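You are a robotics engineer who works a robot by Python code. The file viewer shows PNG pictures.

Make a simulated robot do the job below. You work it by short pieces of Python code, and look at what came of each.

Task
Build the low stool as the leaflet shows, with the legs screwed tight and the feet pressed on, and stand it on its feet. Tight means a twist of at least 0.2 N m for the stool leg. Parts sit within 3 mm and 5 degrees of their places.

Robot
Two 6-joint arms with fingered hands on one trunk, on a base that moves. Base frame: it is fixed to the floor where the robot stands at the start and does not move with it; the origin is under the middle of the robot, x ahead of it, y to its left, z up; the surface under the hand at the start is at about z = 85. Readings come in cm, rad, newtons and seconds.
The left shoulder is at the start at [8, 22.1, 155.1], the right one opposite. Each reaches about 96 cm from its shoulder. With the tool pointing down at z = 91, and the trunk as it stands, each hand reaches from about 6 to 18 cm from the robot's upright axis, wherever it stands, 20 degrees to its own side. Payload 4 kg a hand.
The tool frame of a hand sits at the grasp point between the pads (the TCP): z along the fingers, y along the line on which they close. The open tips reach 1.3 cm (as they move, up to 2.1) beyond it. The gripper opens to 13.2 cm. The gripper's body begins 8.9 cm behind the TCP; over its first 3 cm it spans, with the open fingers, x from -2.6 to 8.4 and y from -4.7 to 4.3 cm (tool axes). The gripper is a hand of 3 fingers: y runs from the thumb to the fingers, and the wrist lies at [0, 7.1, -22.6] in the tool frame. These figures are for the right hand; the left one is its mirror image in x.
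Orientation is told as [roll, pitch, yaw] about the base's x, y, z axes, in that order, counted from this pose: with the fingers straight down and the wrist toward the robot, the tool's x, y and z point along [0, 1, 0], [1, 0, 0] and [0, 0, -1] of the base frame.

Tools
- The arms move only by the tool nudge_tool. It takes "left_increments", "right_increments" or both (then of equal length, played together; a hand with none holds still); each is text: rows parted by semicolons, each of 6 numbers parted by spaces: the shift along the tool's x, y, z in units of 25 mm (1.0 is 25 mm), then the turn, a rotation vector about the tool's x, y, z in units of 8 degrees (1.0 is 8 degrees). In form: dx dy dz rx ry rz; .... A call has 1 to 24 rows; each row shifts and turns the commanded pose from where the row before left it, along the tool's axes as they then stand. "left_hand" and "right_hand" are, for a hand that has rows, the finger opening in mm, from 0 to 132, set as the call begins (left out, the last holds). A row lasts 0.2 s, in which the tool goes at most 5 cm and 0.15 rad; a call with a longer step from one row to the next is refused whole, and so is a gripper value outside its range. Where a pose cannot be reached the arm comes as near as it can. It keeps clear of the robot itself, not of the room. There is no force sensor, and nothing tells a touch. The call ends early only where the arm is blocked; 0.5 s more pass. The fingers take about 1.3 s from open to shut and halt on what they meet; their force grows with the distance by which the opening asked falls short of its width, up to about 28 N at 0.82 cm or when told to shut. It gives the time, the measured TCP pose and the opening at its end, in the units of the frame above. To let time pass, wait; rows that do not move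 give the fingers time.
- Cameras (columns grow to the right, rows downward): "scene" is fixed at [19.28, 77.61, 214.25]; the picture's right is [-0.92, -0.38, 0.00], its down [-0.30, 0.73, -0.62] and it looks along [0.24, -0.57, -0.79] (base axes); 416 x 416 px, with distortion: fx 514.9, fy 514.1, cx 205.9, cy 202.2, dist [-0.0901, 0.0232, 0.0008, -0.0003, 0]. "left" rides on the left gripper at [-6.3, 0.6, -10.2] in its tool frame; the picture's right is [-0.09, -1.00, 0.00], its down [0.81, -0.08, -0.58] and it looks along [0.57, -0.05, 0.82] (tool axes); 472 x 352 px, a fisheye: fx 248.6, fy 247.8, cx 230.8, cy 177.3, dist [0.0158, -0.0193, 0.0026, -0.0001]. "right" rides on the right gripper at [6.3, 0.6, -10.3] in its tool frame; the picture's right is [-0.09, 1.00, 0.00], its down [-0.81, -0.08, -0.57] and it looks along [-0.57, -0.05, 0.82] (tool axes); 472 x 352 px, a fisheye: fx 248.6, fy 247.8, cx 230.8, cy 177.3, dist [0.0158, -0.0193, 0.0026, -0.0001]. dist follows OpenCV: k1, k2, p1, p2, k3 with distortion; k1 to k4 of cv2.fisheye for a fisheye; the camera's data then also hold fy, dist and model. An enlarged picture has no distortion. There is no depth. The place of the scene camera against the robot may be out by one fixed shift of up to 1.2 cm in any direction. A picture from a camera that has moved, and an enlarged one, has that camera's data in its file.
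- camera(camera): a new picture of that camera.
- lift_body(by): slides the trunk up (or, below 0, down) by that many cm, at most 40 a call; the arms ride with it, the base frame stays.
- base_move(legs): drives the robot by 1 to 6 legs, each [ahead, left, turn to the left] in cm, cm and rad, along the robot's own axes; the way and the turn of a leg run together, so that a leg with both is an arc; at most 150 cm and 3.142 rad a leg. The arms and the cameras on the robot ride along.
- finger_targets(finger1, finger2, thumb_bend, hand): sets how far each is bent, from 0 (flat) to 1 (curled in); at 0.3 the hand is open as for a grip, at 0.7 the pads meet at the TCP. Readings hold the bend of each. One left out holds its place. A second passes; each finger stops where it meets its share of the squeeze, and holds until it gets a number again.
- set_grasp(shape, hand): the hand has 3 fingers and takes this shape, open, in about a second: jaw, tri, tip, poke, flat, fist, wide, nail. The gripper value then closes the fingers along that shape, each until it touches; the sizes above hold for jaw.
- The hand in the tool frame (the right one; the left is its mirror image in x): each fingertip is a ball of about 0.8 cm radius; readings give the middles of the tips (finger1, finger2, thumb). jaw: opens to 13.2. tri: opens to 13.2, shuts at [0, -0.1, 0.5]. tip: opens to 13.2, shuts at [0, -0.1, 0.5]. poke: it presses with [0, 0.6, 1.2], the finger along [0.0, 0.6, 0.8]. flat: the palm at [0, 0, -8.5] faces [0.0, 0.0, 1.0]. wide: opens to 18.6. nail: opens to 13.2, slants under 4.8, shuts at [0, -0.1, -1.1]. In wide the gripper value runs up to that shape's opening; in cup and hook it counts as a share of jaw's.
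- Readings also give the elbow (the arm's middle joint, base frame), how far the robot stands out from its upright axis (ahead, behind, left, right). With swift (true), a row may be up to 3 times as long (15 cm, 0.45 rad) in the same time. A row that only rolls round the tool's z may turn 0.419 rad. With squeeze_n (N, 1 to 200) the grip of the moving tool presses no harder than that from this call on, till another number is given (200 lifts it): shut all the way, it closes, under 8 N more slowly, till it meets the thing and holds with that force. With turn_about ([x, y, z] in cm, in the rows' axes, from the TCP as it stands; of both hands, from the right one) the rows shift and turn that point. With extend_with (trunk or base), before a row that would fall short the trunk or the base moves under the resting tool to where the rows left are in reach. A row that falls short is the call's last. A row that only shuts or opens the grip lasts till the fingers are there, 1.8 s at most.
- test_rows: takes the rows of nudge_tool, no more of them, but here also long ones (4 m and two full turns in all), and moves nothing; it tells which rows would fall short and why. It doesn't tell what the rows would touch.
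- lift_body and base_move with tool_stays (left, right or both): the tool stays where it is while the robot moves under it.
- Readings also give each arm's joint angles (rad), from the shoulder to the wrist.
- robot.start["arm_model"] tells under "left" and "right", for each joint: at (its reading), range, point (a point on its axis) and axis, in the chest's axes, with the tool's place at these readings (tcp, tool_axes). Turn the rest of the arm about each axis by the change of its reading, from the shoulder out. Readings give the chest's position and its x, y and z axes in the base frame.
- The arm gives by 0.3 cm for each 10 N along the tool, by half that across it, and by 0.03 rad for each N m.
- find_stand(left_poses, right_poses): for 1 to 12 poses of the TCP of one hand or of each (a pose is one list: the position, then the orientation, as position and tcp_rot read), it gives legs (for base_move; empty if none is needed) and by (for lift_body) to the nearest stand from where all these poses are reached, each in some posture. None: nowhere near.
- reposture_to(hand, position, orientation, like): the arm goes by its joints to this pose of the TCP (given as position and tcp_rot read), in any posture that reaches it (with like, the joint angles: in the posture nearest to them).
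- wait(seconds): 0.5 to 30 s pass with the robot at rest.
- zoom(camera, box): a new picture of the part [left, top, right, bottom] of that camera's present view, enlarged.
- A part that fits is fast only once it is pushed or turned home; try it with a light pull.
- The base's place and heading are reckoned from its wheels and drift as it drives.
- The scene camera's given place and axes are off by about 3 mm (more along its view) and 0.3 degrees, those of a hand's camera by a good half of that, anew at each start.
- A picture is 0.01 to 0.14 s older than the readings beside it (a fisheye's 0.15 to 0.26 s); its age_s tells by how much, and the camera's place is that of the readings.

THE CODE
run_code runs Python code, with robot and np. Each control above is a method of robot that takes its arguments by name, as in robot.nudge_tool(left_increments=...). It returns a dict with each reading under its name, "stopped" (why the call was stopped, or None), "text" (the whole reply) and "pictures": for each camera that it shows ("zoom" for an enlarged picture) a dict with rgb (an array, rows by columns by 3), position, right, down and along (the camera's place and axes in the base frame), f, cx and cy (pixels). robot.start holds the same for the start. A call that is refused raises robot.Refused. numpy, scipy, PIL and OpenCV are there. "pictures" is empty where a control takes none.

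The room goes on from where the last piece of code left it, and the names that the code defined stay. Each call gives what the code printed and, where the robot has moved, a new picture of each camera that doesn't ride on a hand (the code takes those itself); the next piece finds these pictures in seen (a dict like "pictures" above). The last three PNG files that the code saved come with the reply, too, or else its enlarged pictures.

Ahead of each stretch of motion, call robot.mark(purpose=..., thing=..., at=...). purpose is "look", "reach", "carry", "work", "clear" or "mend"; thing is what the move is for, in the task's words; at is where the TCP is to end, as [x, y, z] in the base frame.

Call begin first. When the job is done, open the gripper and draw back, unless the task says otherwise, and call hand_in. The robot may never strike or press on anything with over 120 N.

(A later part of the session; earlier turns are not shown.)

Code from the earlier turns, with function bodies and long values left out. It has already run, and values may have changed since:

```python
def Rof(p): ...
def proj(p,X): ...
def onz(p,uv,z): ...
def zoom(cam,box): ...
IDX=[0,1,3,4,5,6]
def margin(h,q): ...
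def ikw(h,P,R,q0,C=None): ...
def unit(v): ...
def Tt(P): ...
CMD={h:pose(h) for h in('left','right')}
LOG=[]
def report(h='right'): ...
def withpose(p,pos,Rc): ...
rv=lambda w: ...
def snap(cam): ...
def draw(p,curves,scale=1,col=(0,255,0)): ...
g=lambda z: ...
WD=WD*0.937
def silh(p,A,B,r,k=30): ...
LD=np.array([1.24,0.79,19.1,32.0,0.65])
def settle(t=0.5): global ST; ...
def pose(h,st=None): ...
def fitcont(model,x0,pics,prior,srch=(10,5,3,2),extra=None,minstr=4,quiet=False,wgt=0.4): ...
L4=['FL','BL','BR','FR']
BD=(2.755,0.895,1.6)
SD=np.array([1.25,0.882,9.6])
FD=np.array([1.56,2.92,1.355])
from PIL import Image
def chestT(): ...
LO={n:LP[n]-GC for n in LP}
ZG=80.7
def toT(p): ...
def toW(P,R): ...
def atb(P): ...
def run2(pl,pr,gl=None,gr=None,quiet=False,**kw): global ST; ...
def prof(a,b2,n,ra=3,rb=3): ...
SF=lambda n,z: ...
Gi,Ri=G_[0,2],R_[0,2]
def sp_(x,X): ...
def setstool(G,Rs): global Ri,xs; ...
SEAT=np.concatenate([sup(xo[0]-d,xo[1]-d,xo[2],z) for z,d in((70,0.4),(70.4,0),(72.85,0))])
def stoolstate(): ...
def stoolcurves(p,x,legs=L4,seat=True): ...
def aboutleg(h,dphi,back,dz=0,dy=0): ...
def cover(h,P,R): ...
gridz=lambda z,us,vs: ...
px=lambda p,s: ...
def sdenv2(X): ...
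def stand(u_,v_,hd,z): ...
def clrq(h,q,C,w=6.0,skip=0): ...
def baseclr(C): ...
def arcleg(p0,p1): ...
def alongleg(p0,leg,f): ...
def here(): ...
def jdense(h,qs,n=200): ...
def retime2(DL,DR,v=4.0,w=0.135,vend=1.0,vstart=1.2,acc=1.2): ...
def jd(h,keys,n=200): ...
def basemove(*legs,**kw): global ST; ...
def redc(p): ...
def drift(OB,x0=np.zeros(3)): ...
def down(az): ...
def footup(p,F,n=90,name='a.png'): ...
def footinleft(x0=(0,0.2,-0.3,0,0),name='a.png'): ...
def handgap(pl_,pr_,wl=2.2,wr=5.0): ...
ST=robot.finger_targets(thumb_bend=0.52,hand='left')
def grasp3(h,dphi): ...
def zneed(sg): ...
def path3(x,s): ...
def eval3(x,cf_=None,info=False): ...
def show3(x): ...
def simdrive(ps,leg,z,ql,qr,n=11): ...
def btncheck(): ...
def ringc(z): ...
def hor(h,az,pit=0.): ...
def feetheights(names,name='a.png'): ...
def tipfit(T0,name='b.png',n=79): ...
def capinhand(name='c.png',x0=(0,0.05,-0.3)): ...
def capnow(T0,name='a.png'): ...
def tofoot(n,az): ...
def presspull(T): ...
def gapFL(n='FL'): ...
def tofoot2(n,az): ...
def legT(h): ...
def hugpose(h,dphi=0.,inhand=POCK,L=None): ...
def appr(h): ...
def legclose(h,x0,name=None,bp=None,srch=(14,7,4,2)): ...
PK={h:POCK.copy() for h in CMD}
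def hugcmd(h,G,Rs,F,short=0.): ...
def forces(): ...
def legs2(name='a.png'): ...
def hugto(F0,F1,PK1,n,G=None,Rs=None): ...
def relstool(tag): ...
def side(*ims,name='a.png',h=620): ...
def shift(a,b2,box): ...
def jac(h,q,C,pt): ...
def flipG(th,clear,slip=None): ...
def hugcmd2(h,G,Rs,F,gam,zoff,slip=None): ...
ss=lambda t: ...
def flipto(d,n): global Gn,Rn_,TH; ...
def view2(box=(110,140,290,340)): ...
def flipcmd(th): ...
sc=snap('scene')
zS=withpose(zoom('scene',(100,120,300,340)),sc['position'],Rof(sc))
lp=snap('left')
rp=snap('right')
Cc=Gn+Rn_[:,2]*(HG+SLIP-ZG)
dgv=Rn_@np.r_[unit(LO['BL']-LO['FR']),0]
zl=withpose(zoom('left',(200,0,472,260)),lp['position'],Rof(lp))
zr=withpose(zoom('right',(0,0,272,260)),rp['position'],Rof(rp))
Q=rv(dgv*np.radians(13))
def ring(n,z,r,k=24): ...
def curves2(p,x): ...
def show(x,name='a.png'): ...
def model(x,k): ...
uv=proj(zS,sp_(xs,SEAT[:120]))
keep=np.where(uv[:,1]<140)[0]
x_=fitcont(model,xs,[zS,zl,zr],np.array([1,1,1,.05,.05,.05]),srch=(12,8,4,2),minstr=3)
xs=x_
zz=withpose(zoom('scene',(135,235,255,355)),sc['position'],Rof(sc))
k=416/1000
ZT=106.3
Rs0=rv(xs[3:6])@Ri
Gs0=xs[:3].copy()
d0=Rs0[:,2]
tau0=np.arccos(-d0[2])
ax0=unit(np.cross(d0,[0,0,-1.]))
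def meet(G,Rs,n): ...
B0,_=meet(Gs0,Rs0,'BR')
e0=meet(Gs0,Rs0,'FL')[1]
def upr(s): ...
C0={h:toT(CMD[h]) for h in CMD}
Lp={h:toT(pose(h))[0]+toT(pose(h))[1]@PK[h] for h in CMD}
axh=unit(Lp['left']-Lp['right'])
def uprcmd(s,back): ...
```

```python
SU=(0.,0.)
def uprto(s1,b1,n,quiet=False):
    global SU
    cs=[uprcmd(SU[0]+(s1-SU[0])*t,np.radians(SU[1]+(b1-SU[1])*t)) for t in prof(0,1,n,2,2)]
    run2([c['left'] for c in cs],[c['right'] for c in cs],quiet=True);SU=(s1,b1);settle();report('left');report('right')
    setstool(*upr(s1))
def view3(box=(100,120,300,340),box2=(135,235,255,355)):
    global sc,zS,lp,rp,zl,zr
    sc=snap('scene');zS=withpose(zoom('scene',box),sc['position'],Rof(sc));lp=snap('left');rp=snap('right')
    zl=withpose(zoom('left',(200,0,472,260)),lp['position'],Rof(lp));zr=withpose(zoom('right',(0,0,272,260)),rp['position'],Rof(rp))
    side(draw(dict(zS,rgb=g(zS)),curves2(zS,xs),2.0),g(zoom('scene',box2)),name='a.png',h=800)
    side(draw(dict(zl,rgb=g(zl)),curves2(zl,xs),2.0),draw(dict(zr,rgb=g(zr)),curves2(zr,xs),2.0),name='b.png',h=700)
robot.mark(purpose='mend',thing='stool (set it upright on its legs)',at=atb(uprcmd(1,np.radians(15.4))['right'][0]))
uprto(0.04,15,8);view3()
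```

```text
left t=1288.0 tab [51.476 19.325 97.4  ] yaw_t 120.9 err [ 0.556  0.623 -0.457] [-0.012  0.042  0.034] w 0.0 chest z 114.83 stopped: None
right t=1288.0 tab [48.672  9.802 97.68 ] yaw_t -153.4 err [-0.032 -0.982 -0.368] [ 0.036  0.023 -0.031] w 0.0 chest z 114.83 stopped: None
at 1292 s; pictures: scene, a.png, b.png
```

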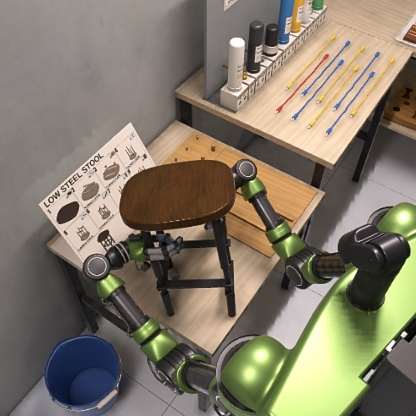

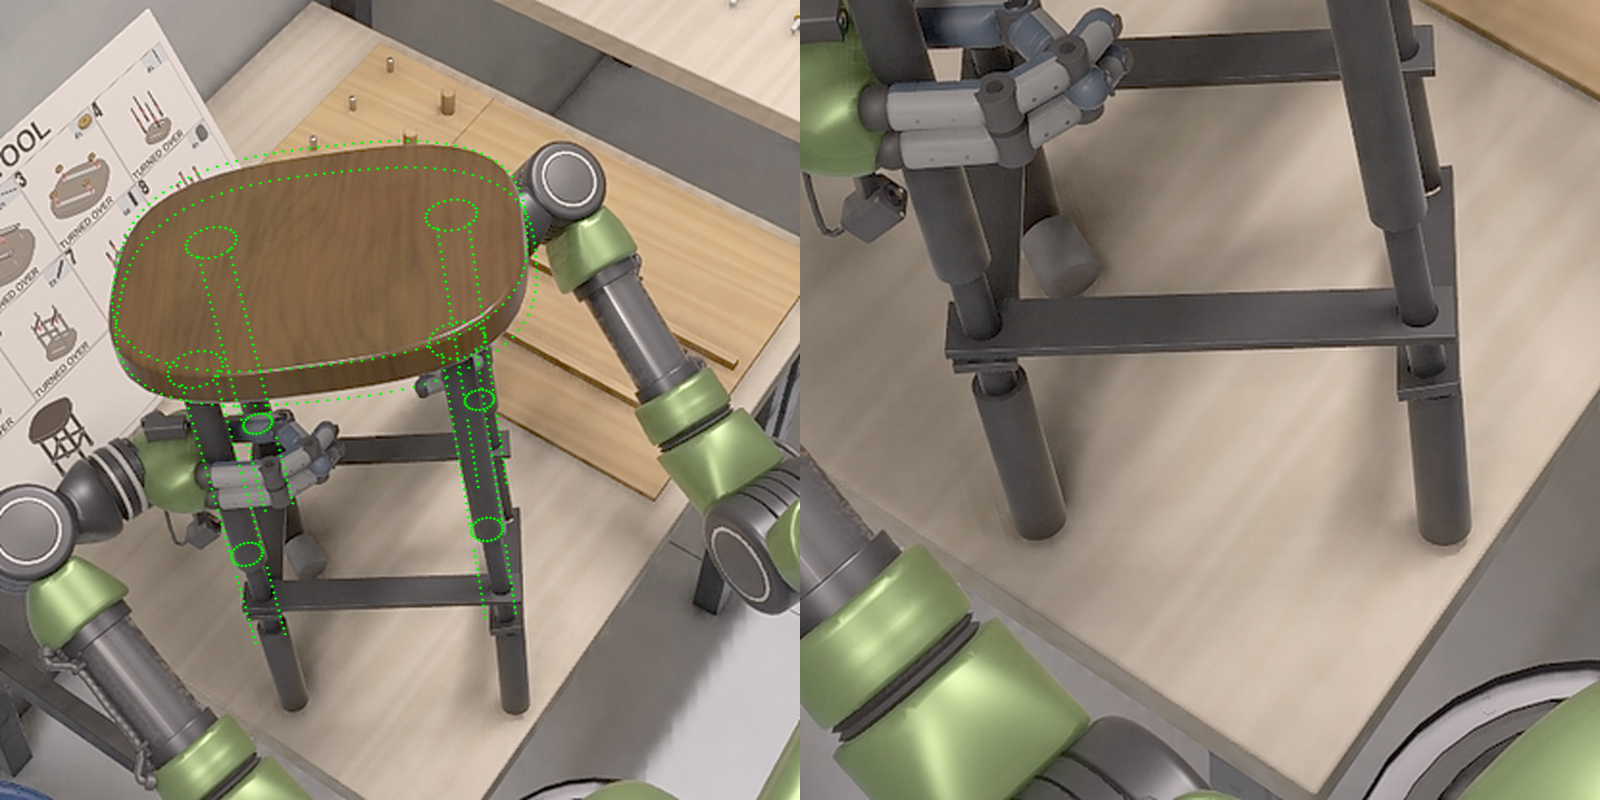

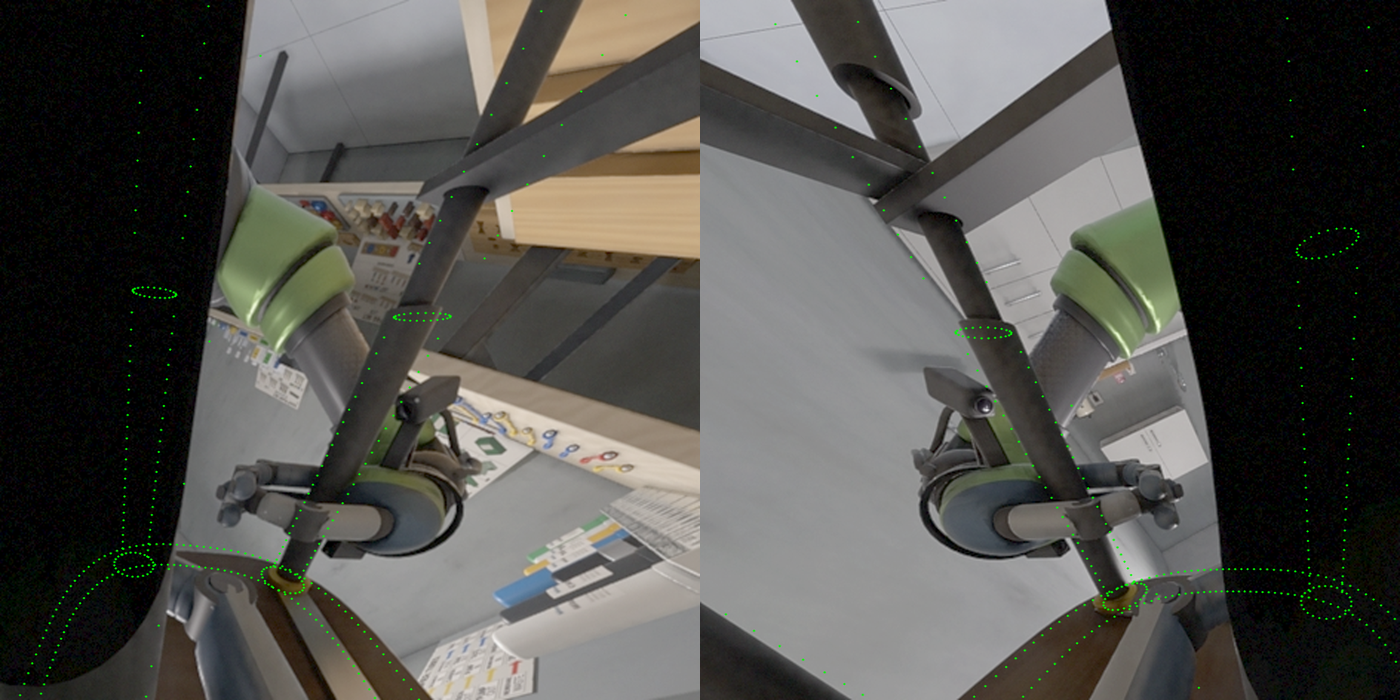

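```python
def refit(srch=(14,8,4,2)):
    global xs,keep
    uv=proj(zS,sp_(xs,SEAT[:120]));cy=uv[:,1].mean();keep=np.where(uv[:,1]<cy+8)[0]
    def model(x,k):
        S=lambda n,z:sp_(x,SF(n,z))[0]
        if k==0:
            cs=silh(zS,S('BR',82),S('BR',92.5),1.24,30)+silh(zS,S('BL',87.5),S('BL',92.5),1.24,14)
            return cs+[sp_(x,SEAT[:120])[keep]]
        if k==1: return silh(zl,S('FR',75),S('FR',79),1.24,12)+silh(zl,S('FR',84),S('FR',92),1.24,24)
        return silh(zr,S('BL',75),S('BL',79),1.24,12)+silh(zr,S('BL',84),S('BL',92),1.24,24)
    xs=fitcont(model,xs,[zS,zl,zr],np.array([1,1,1,.05,.05,.05]),srch=srch,minstr=3);stoolstate();show(xs)
    Rs=rv(xs[3:6])@Ri;print([(n,meet(xs[:3],Rs,n)[0][:2].round(1),round(meet(xs[:3],Rs,n)[1],1)) for n in L4])
refit()
zz=withpose(zoom('scene',(135,235,255,355)),sc['position'],Rof(sc));k=416/800
print('BL sleeve',Tt(onz(zz,(238*k,522*k),70.3)),'BR',Tt(onz(zz,(643*k,527*k),70.3)),'edge',Tt(onz(zz,(700*k,545*k),70.)),Tt(onz(zz,(600*k,680*k),70.)))
```

```text
fit {0: (153, 0.27), 1: (70, 0.32), 2: (65, 0.3)}
G [54.943 12.723 98.272] elev -72.4 az 156.0 lowest [ 71.689   8.314 101.079] g in stool [-0.257  0.159  0.953]
left   leg in tool at x=0 [ 0.     1.109 -8.193] dir [-0.999  0.054 -0.001] height 83.4
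right   leg in tool at x=0 [ 0.     1.384 -8.776] dir [0.998 0.005 0.063] height 82.1
[('FL', array([59.3, 15.5]), np.float64(0.5)), ('BL', array([50.1, 28. ]), np.float64(4.6)), ('BR', array([34.2, 17.3]), np.float64(7.7)), ('FR', array([43.4,  4.8]), np.float64(3.6))]
BL sleeve [50.262 28.026 70.3  ] BR [34.683 17.809 70.3  ] edge [32.103 16.973 70.   ] [32.39  25.033 70.   ]
at 1294 s; pictures: a.png, b.png
```

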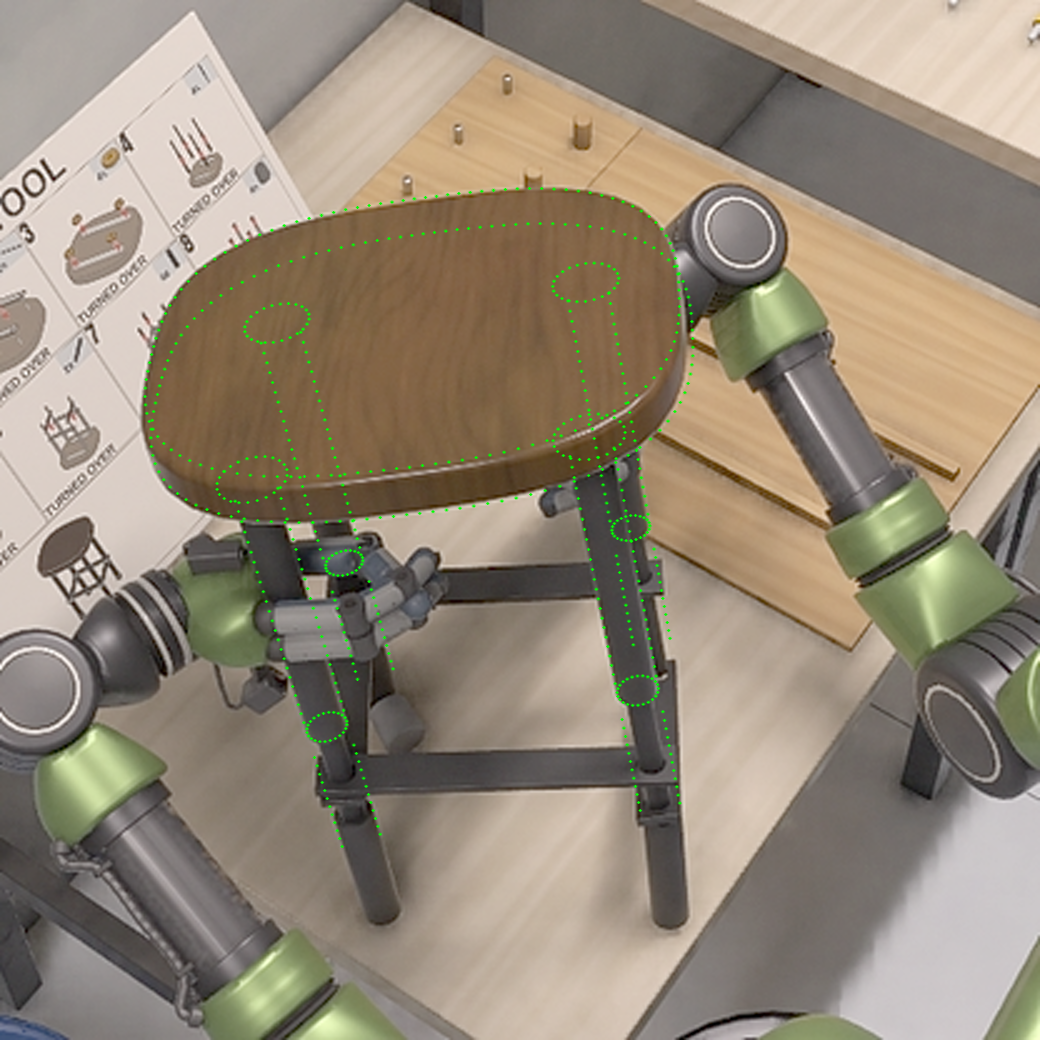

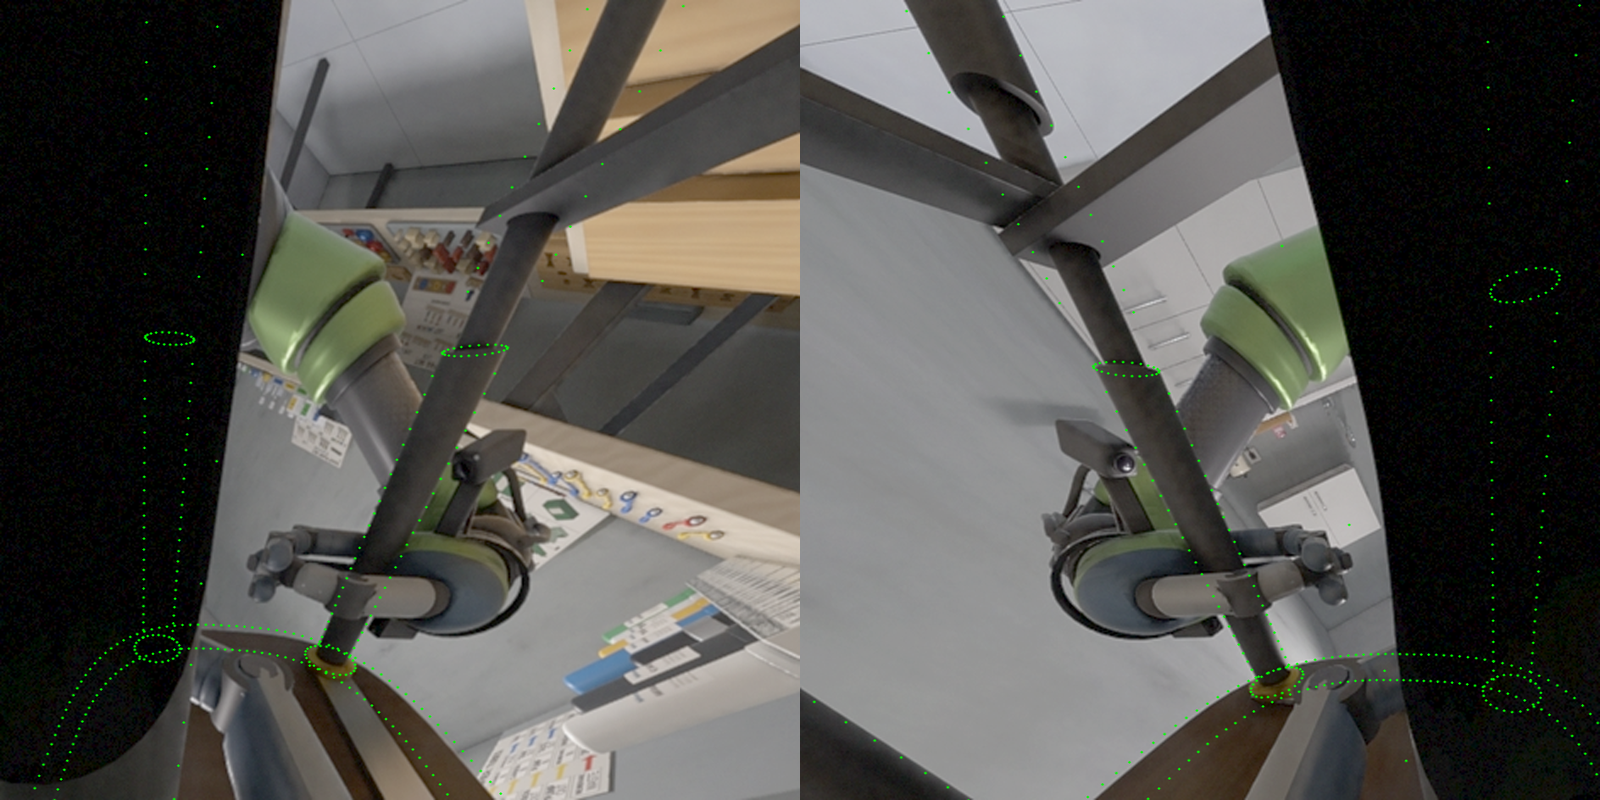

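```python
def newplan():
    global Rs0,Gs0,tau0,ax0,B0,e0,C0,Lp,axh,SU
    Rs0=rv(xs[3:6])@Ri;Gs0=xs[:3].copy();d0=Rs0[:,2];tau0=np.arccos(-d0[2]);ax0=unit(np.cross(d0,[0,0,-1.]))
    B0,_=meet(Gs0,Rs0,'BR');e0=meet(Gs0,Rs0,'FL')[1];C0={h:toT(CMD[h]) for h in CMD}
    Lp={h:toT(pose(h))[0]+toT(pose(h))[1]@PK[h] for h in CMD};axh=unit(Lp['left']-Lp['right']);SU=(0.,0.)
newplan()
def upr(s):
    Rs=rv(ax0*tau0*s)@Rs0;e=e0+0.1*ss(s/0.3);B=B0+np.array([1.0,-0.3,0])*np.interp(s,[0,0.3,0.6,1],[0,0.4,1.2,3.0])
    G=np.zeros(3);G[2]=70-e*Rs[2,2]-(Rs@SF('FL',ZT))[2];G[:2]+=(B-meet(G,Rs,'BR')[0])[:2];return G,Rs
uprto(0.3,-3,7);view3()
```

```text
left t=1299.2 tab [49.216 20.506 96.52 ] yaw_t 121.6 err [ 0.727  0.672 -0.242] [0.01  0.068 0.031] w 0.0 chest z 114.84 stopped: None
right t=1299.2 tab [46.458 11.005 96.9  ] yaw_t -154.4 err [ 0.213 -0.923 -0.16 ] [ 0.016  0.063 -0.031] w 0.0 chest z 114.84 stopped: None
at 1303 s; pictures: scene, a.png, b.png
```

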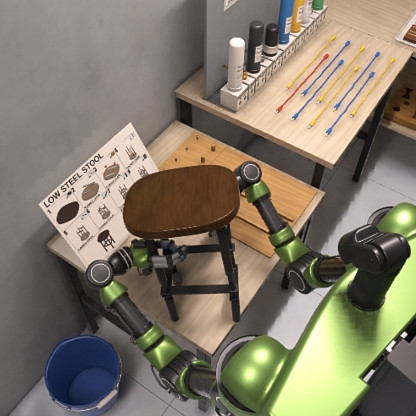

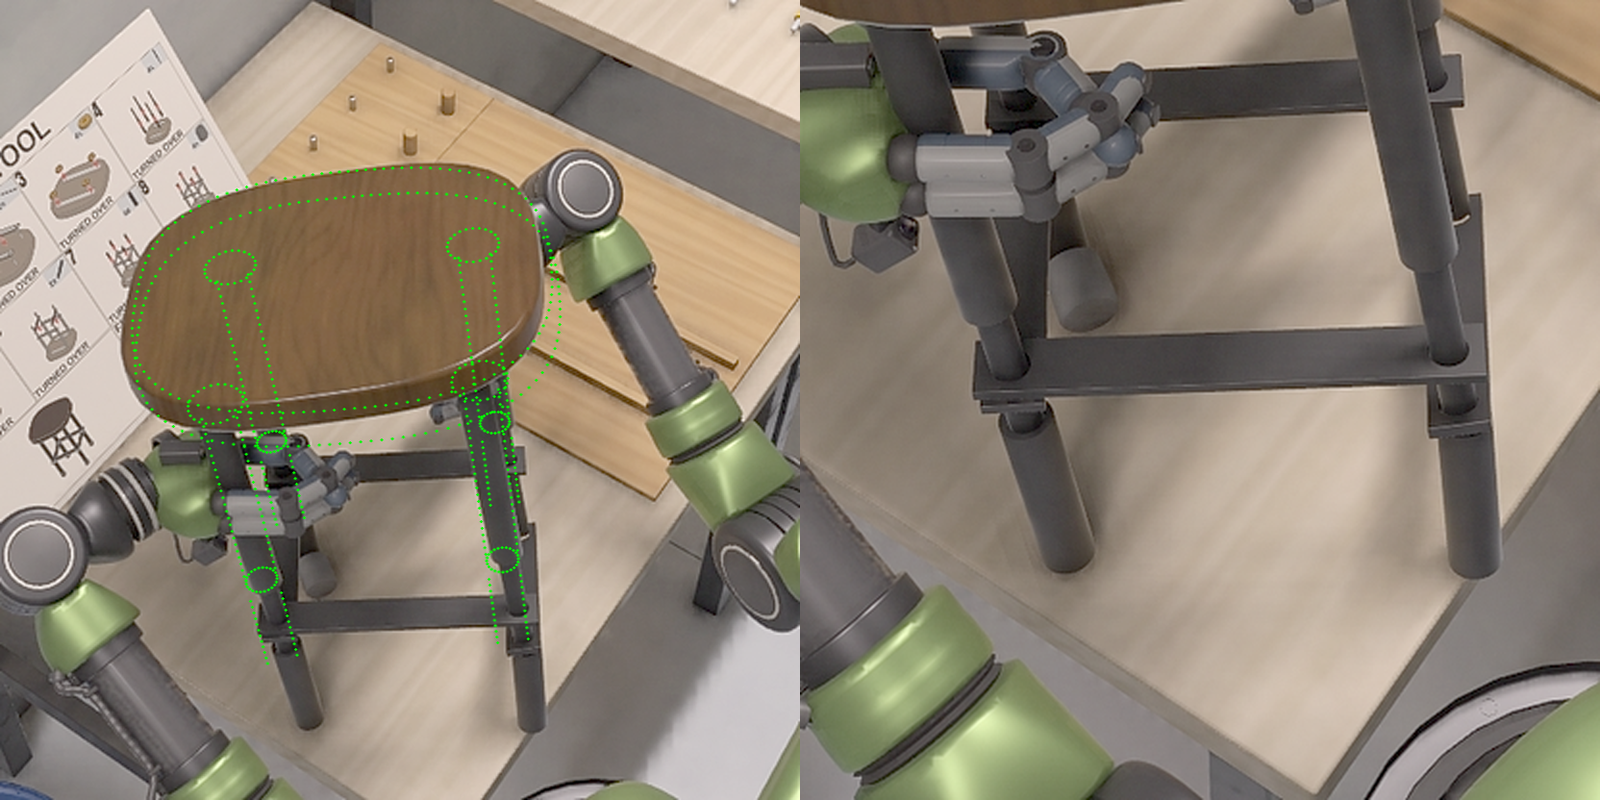

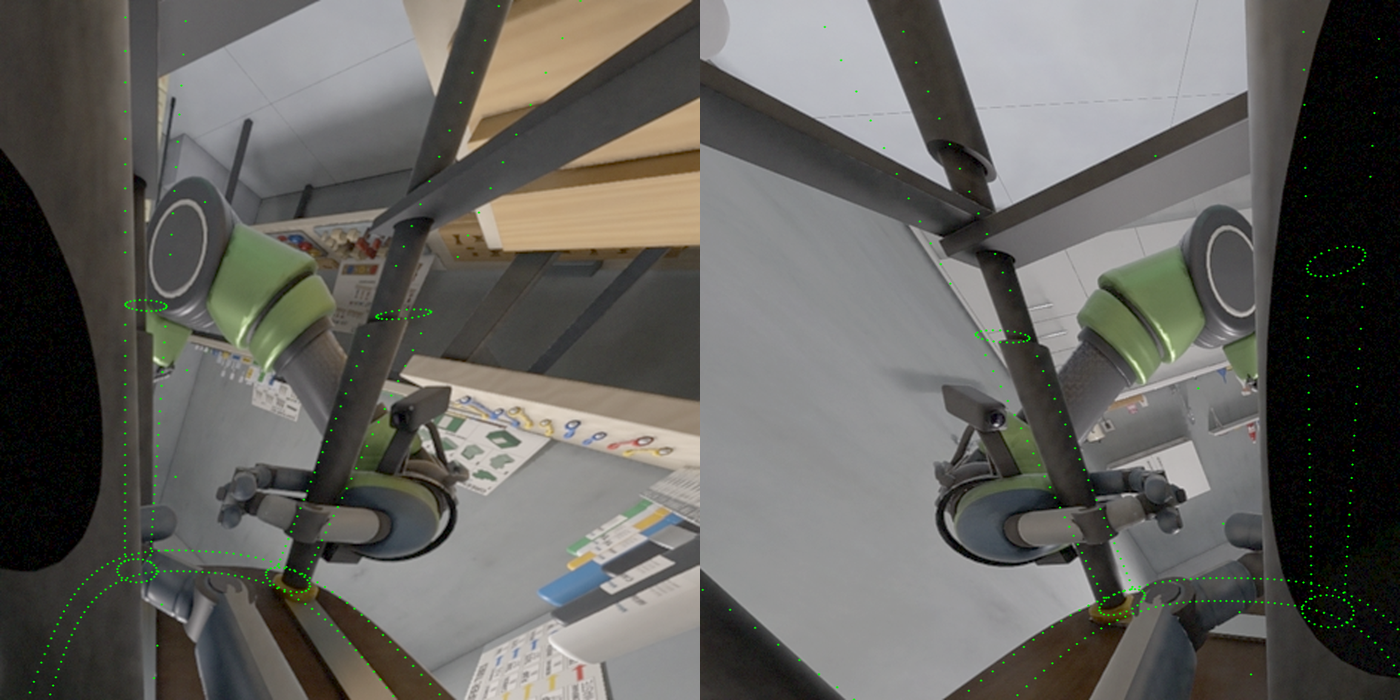

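```python
xs_prev=(Gs0.copy(),Rs0.copy())
setstool(Gs0+[-2.1,1.0,-0.2],Rs0);refit(srch=(20,12,8,4,2))
side(g(zoom('scene',(205,265,265,335))),g(zoom('scene',(150,265,210,335))),name='c.png',h=800)
print(ST['clock'])
```

```text
fit {0: (152, 0.27), 1: (70, 0.24), 2: (65, 0.31)}
G [52.763 13.83  98.336] elev -73.0 az 157.7 lowest [ 69.834  10.246 101.309] g in stool [-0.243  0.161  0.956]
left   leg in tool at x=0 [ 0.     1.117 -8.092] dir [-0.99   0.12   0.078] height 83.6
right   leg in tool at x=0 [ 0.     1.446 -8.807] dir [0.986 0.056 0.155] height 82.2
[('FL', array([57.3, 16.2]), np.float64(0.5)), ('BL', array([48.1, 28.8]), np.float64(4.4)), ('BR', array([32.2, 18. ]), np.float64(7.5)), ('FR', array([41.4,  5.5]), np.float64(3.6))]
1299.2
at 1306 s; pictures: a.png, b.png, c.png
```

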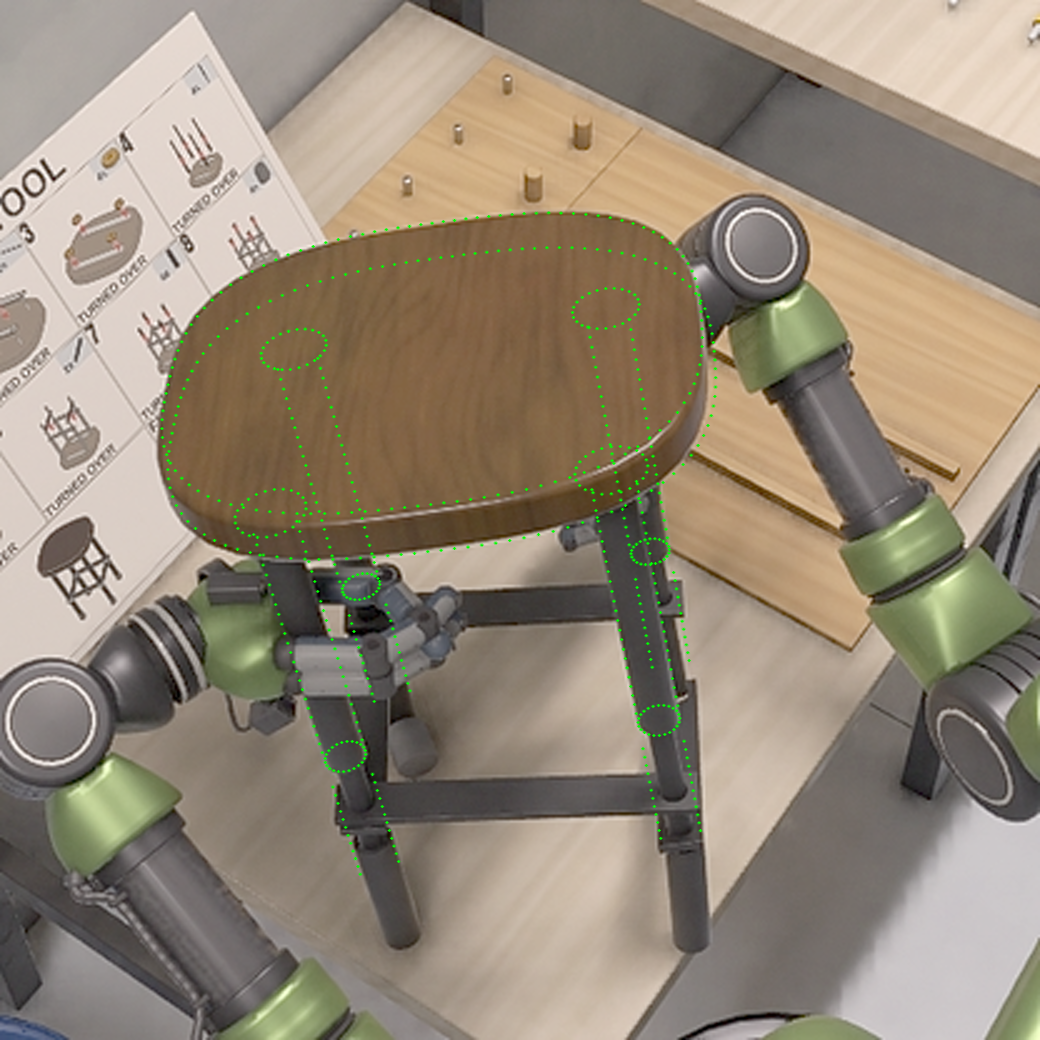

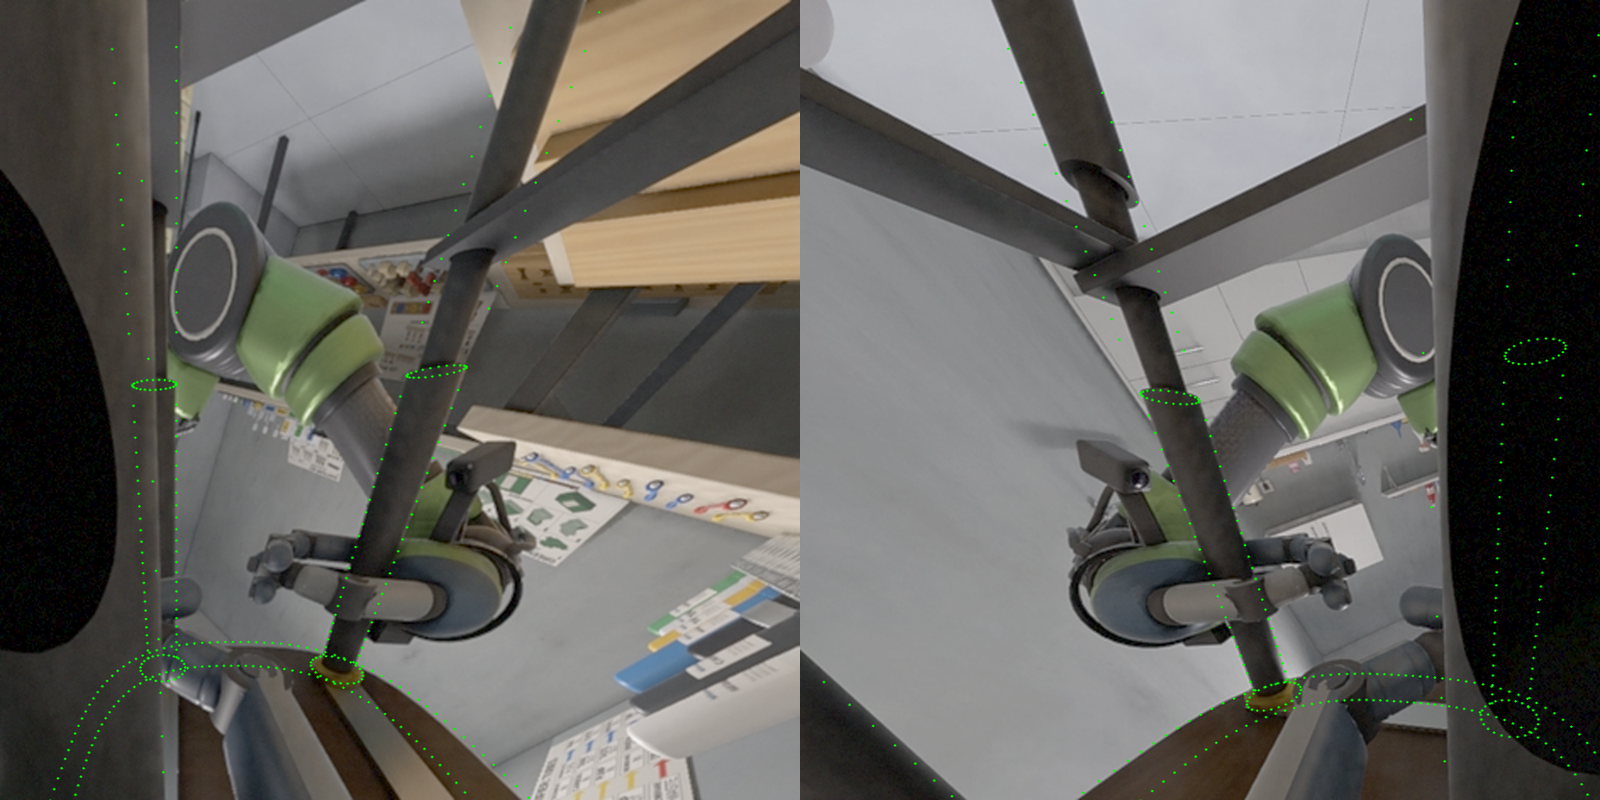

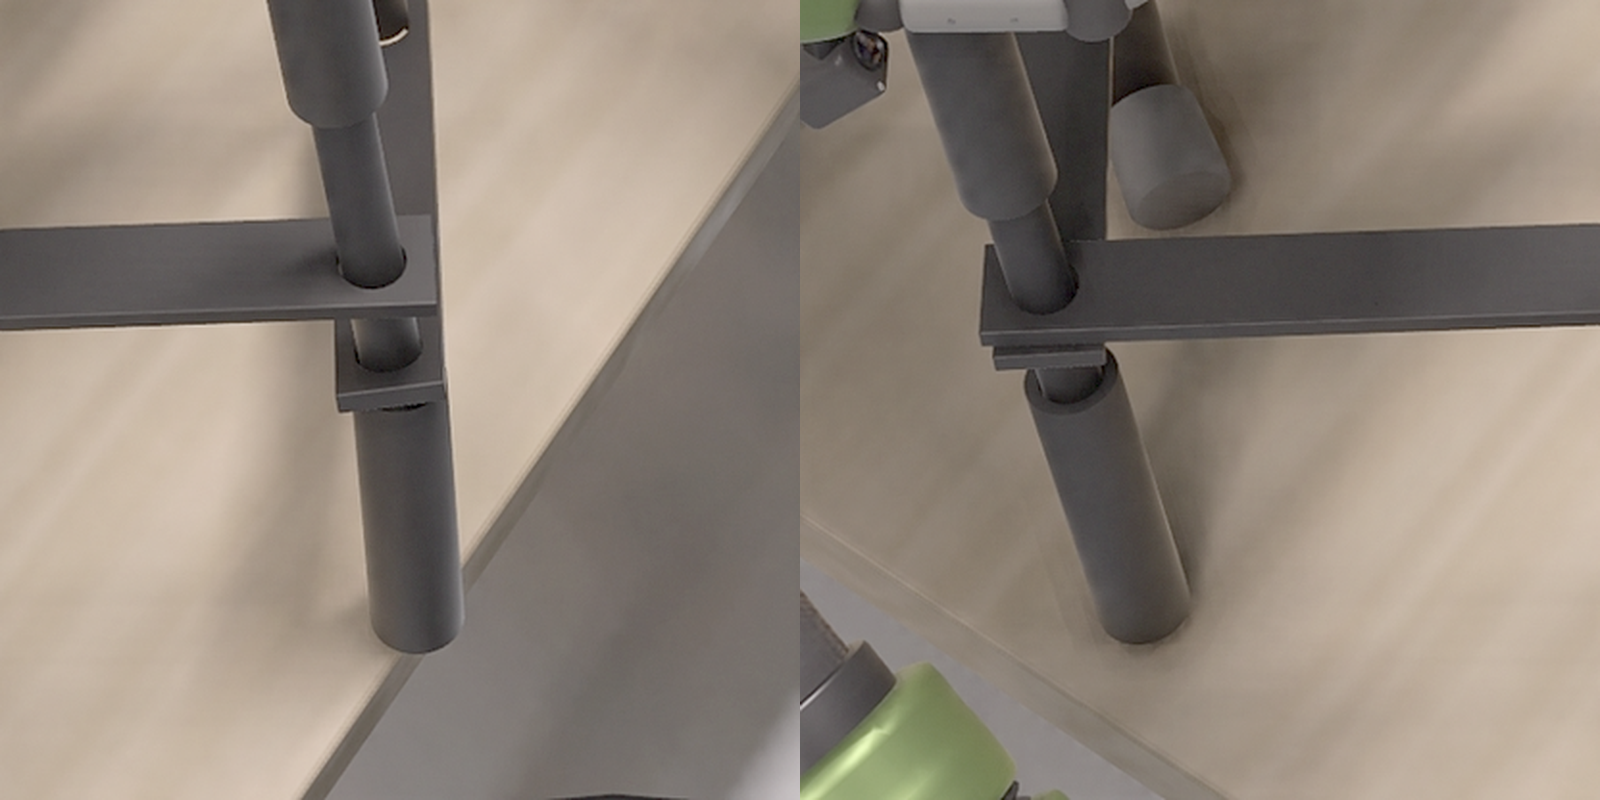

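```python
sc=snap('scene');zq=withpose(zoom('scene',(205,235,255,305)),sc['position'],Rof(sc))
im=Image.fromarray(g(zq)).resize((1000,1000),Image.LANCZOS);from PIL import ImageDraw
dr=ImageDraw.Draw(im);k=1000/zq['rgb'].shape[0]
for n,col in(('FR','red'),('BR','yellow')):
    for z in(93.4,96,98,100,102,104,106.3):
        u_,v_=(proj(zq,sp_(xs,SF(n,z))[0])+0.5)*k;dr.ellipse((u_-3,v_-3,u_+3,v_+3),fill=col);dr.text((u_+(60 if n=='FR' else -110),v_-5),'%s %.1f'%(n,z),fill=col)
im.save('a.png')
lp=snap('left');zq2=withpose(zoom('left',(250,0,430,130)),lp['position'],Rof(lp));im=Image.fromarray(g(zq2));k=2.;im=im.resize((int(im.width*k),int(im.height*k)),Image.LANCZOS);dr=ImageDraw.Draw(im)
for n,col in(('FR','red'),('BR','yellow')):
    for z in(93.4,96,98,100,102,104,106.3):
        u_,v_=(proj(zq2,sp_(xs,SF(n,z))[0])+0.5)*k;dr.ellipse((u_-3,v_-3,u_+3,v_+3),fill=col);dr.text((u_+40,v_-5),'%s %.1f'%(n,z),fill=col)
im.save('b.png')
```

```text
at 1310 s; pictures: a.png, b.png
```

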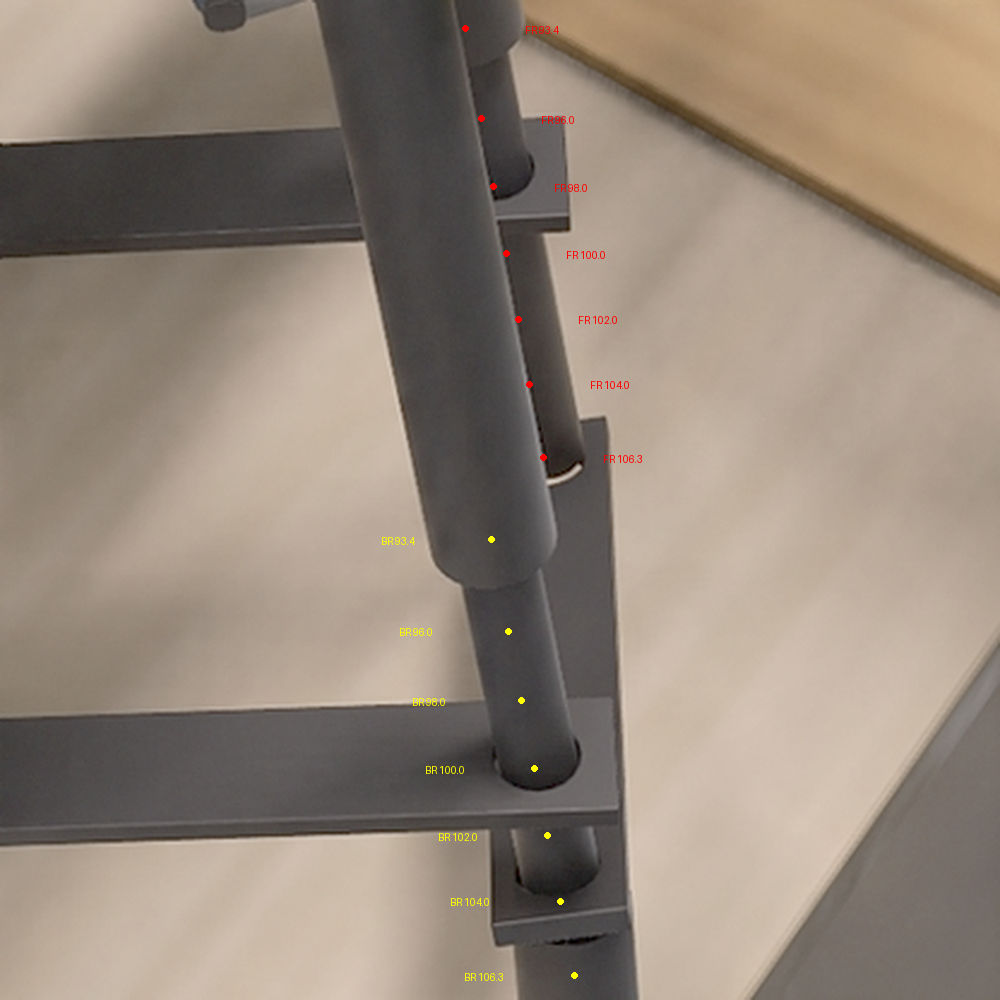

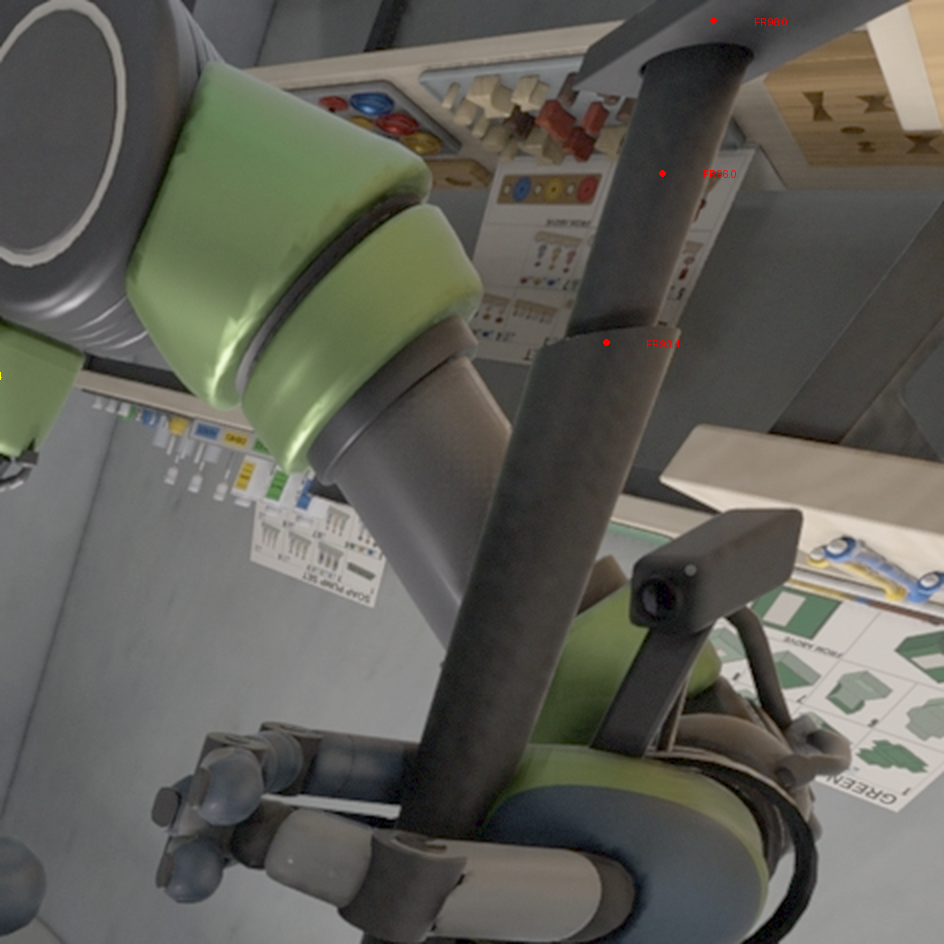

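```python
newplan();DRAG=np.zeros(4)
def dragcmd(d):
    out={}
    for h in C0:
        P_,R_=C0[h];Qb=rv(axh*np.radians(d[3]));pc=P_+R_@PK[h];out[h]=toW(pc+Qb@(P_-pc)+d[:3],Qb@R_)
    return out
def dragto(wps,ns):
    global DRAG
    cs=[]
    for d,n in zip(wps,ns):
        d=np.array(d,float);cs+=[dragcmd(DRAG+(d-DRAG)*t) for t in prof(0,1,n,1.5,1.5)];DRAG=d
    run2([c['left'] for c in cs],[c['right'] for c in cs],quiet=True);settle();report('left');report('right');print(ST['left_joint angles'][-1],ST['right_joint angles'][-1])
robot.mark(purpose='mend',thing='stool (draw it back from the table edge)',at=atb(dragcmd(np.array([5,-2,0,-6.]))['right'][0]))
dragto([(0.3,-0.1,0,-6),(2.4,-0.9,0,-6)],[3,5])
setstool(Gs0+DRAG[:3],Rs0);view3();refit()
side(g(zoom('scene',(200,245,265,330))),g(zoom('scene',(150,255,210,335))),name='c.png',h=800)
```

```text
left t=1313.7 tab [51.307 19.715 96.02 ] yaw_t 123.2 err [ 0.403  0.8   -0.249] [0.026 0.09  0.049] w 0.0 chest z 114.86 stopped: None
right t=1313.7 tab [48.364 10.169 96.16 ] yaw_t -155.3 err [-0.276 -0.847 -0.405] [ 0.029  0.098 -0.044] w 0.0 chest z 114.86 stopped: None
-2.608 -2.555
fit {0: (152, 0.25), 1: (70, 0.27), 2: (68, 0.45)}
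G [54.649 13.077 98.159] elev -73.0 az 156.1 lowest [ 71.388   8.768 101.16 ] g in stool [-0.249  0.153  0.956]
left   leg in tool at x=0 [ 0.     1.16  -7.923] dir [-0.976  0.178  0.127] height 83.6
right   leg in tool at x=0 [ 0.     1.33  -8.722] dir [0.974 0.102 0.202] height 82.3
[('FL', array([59.3, 15.7]), np.float64(0.4)), ('BL', array([50.1, 28.2]), np.float64(4.3)), ('BR', array([34.2, 17.4]), np.float64(7.3)), ('FR', array([43.5,  4.9]), np.float64(3.3))]
at 1320 s; pictures: scene, a.png, b.png, c.png
```

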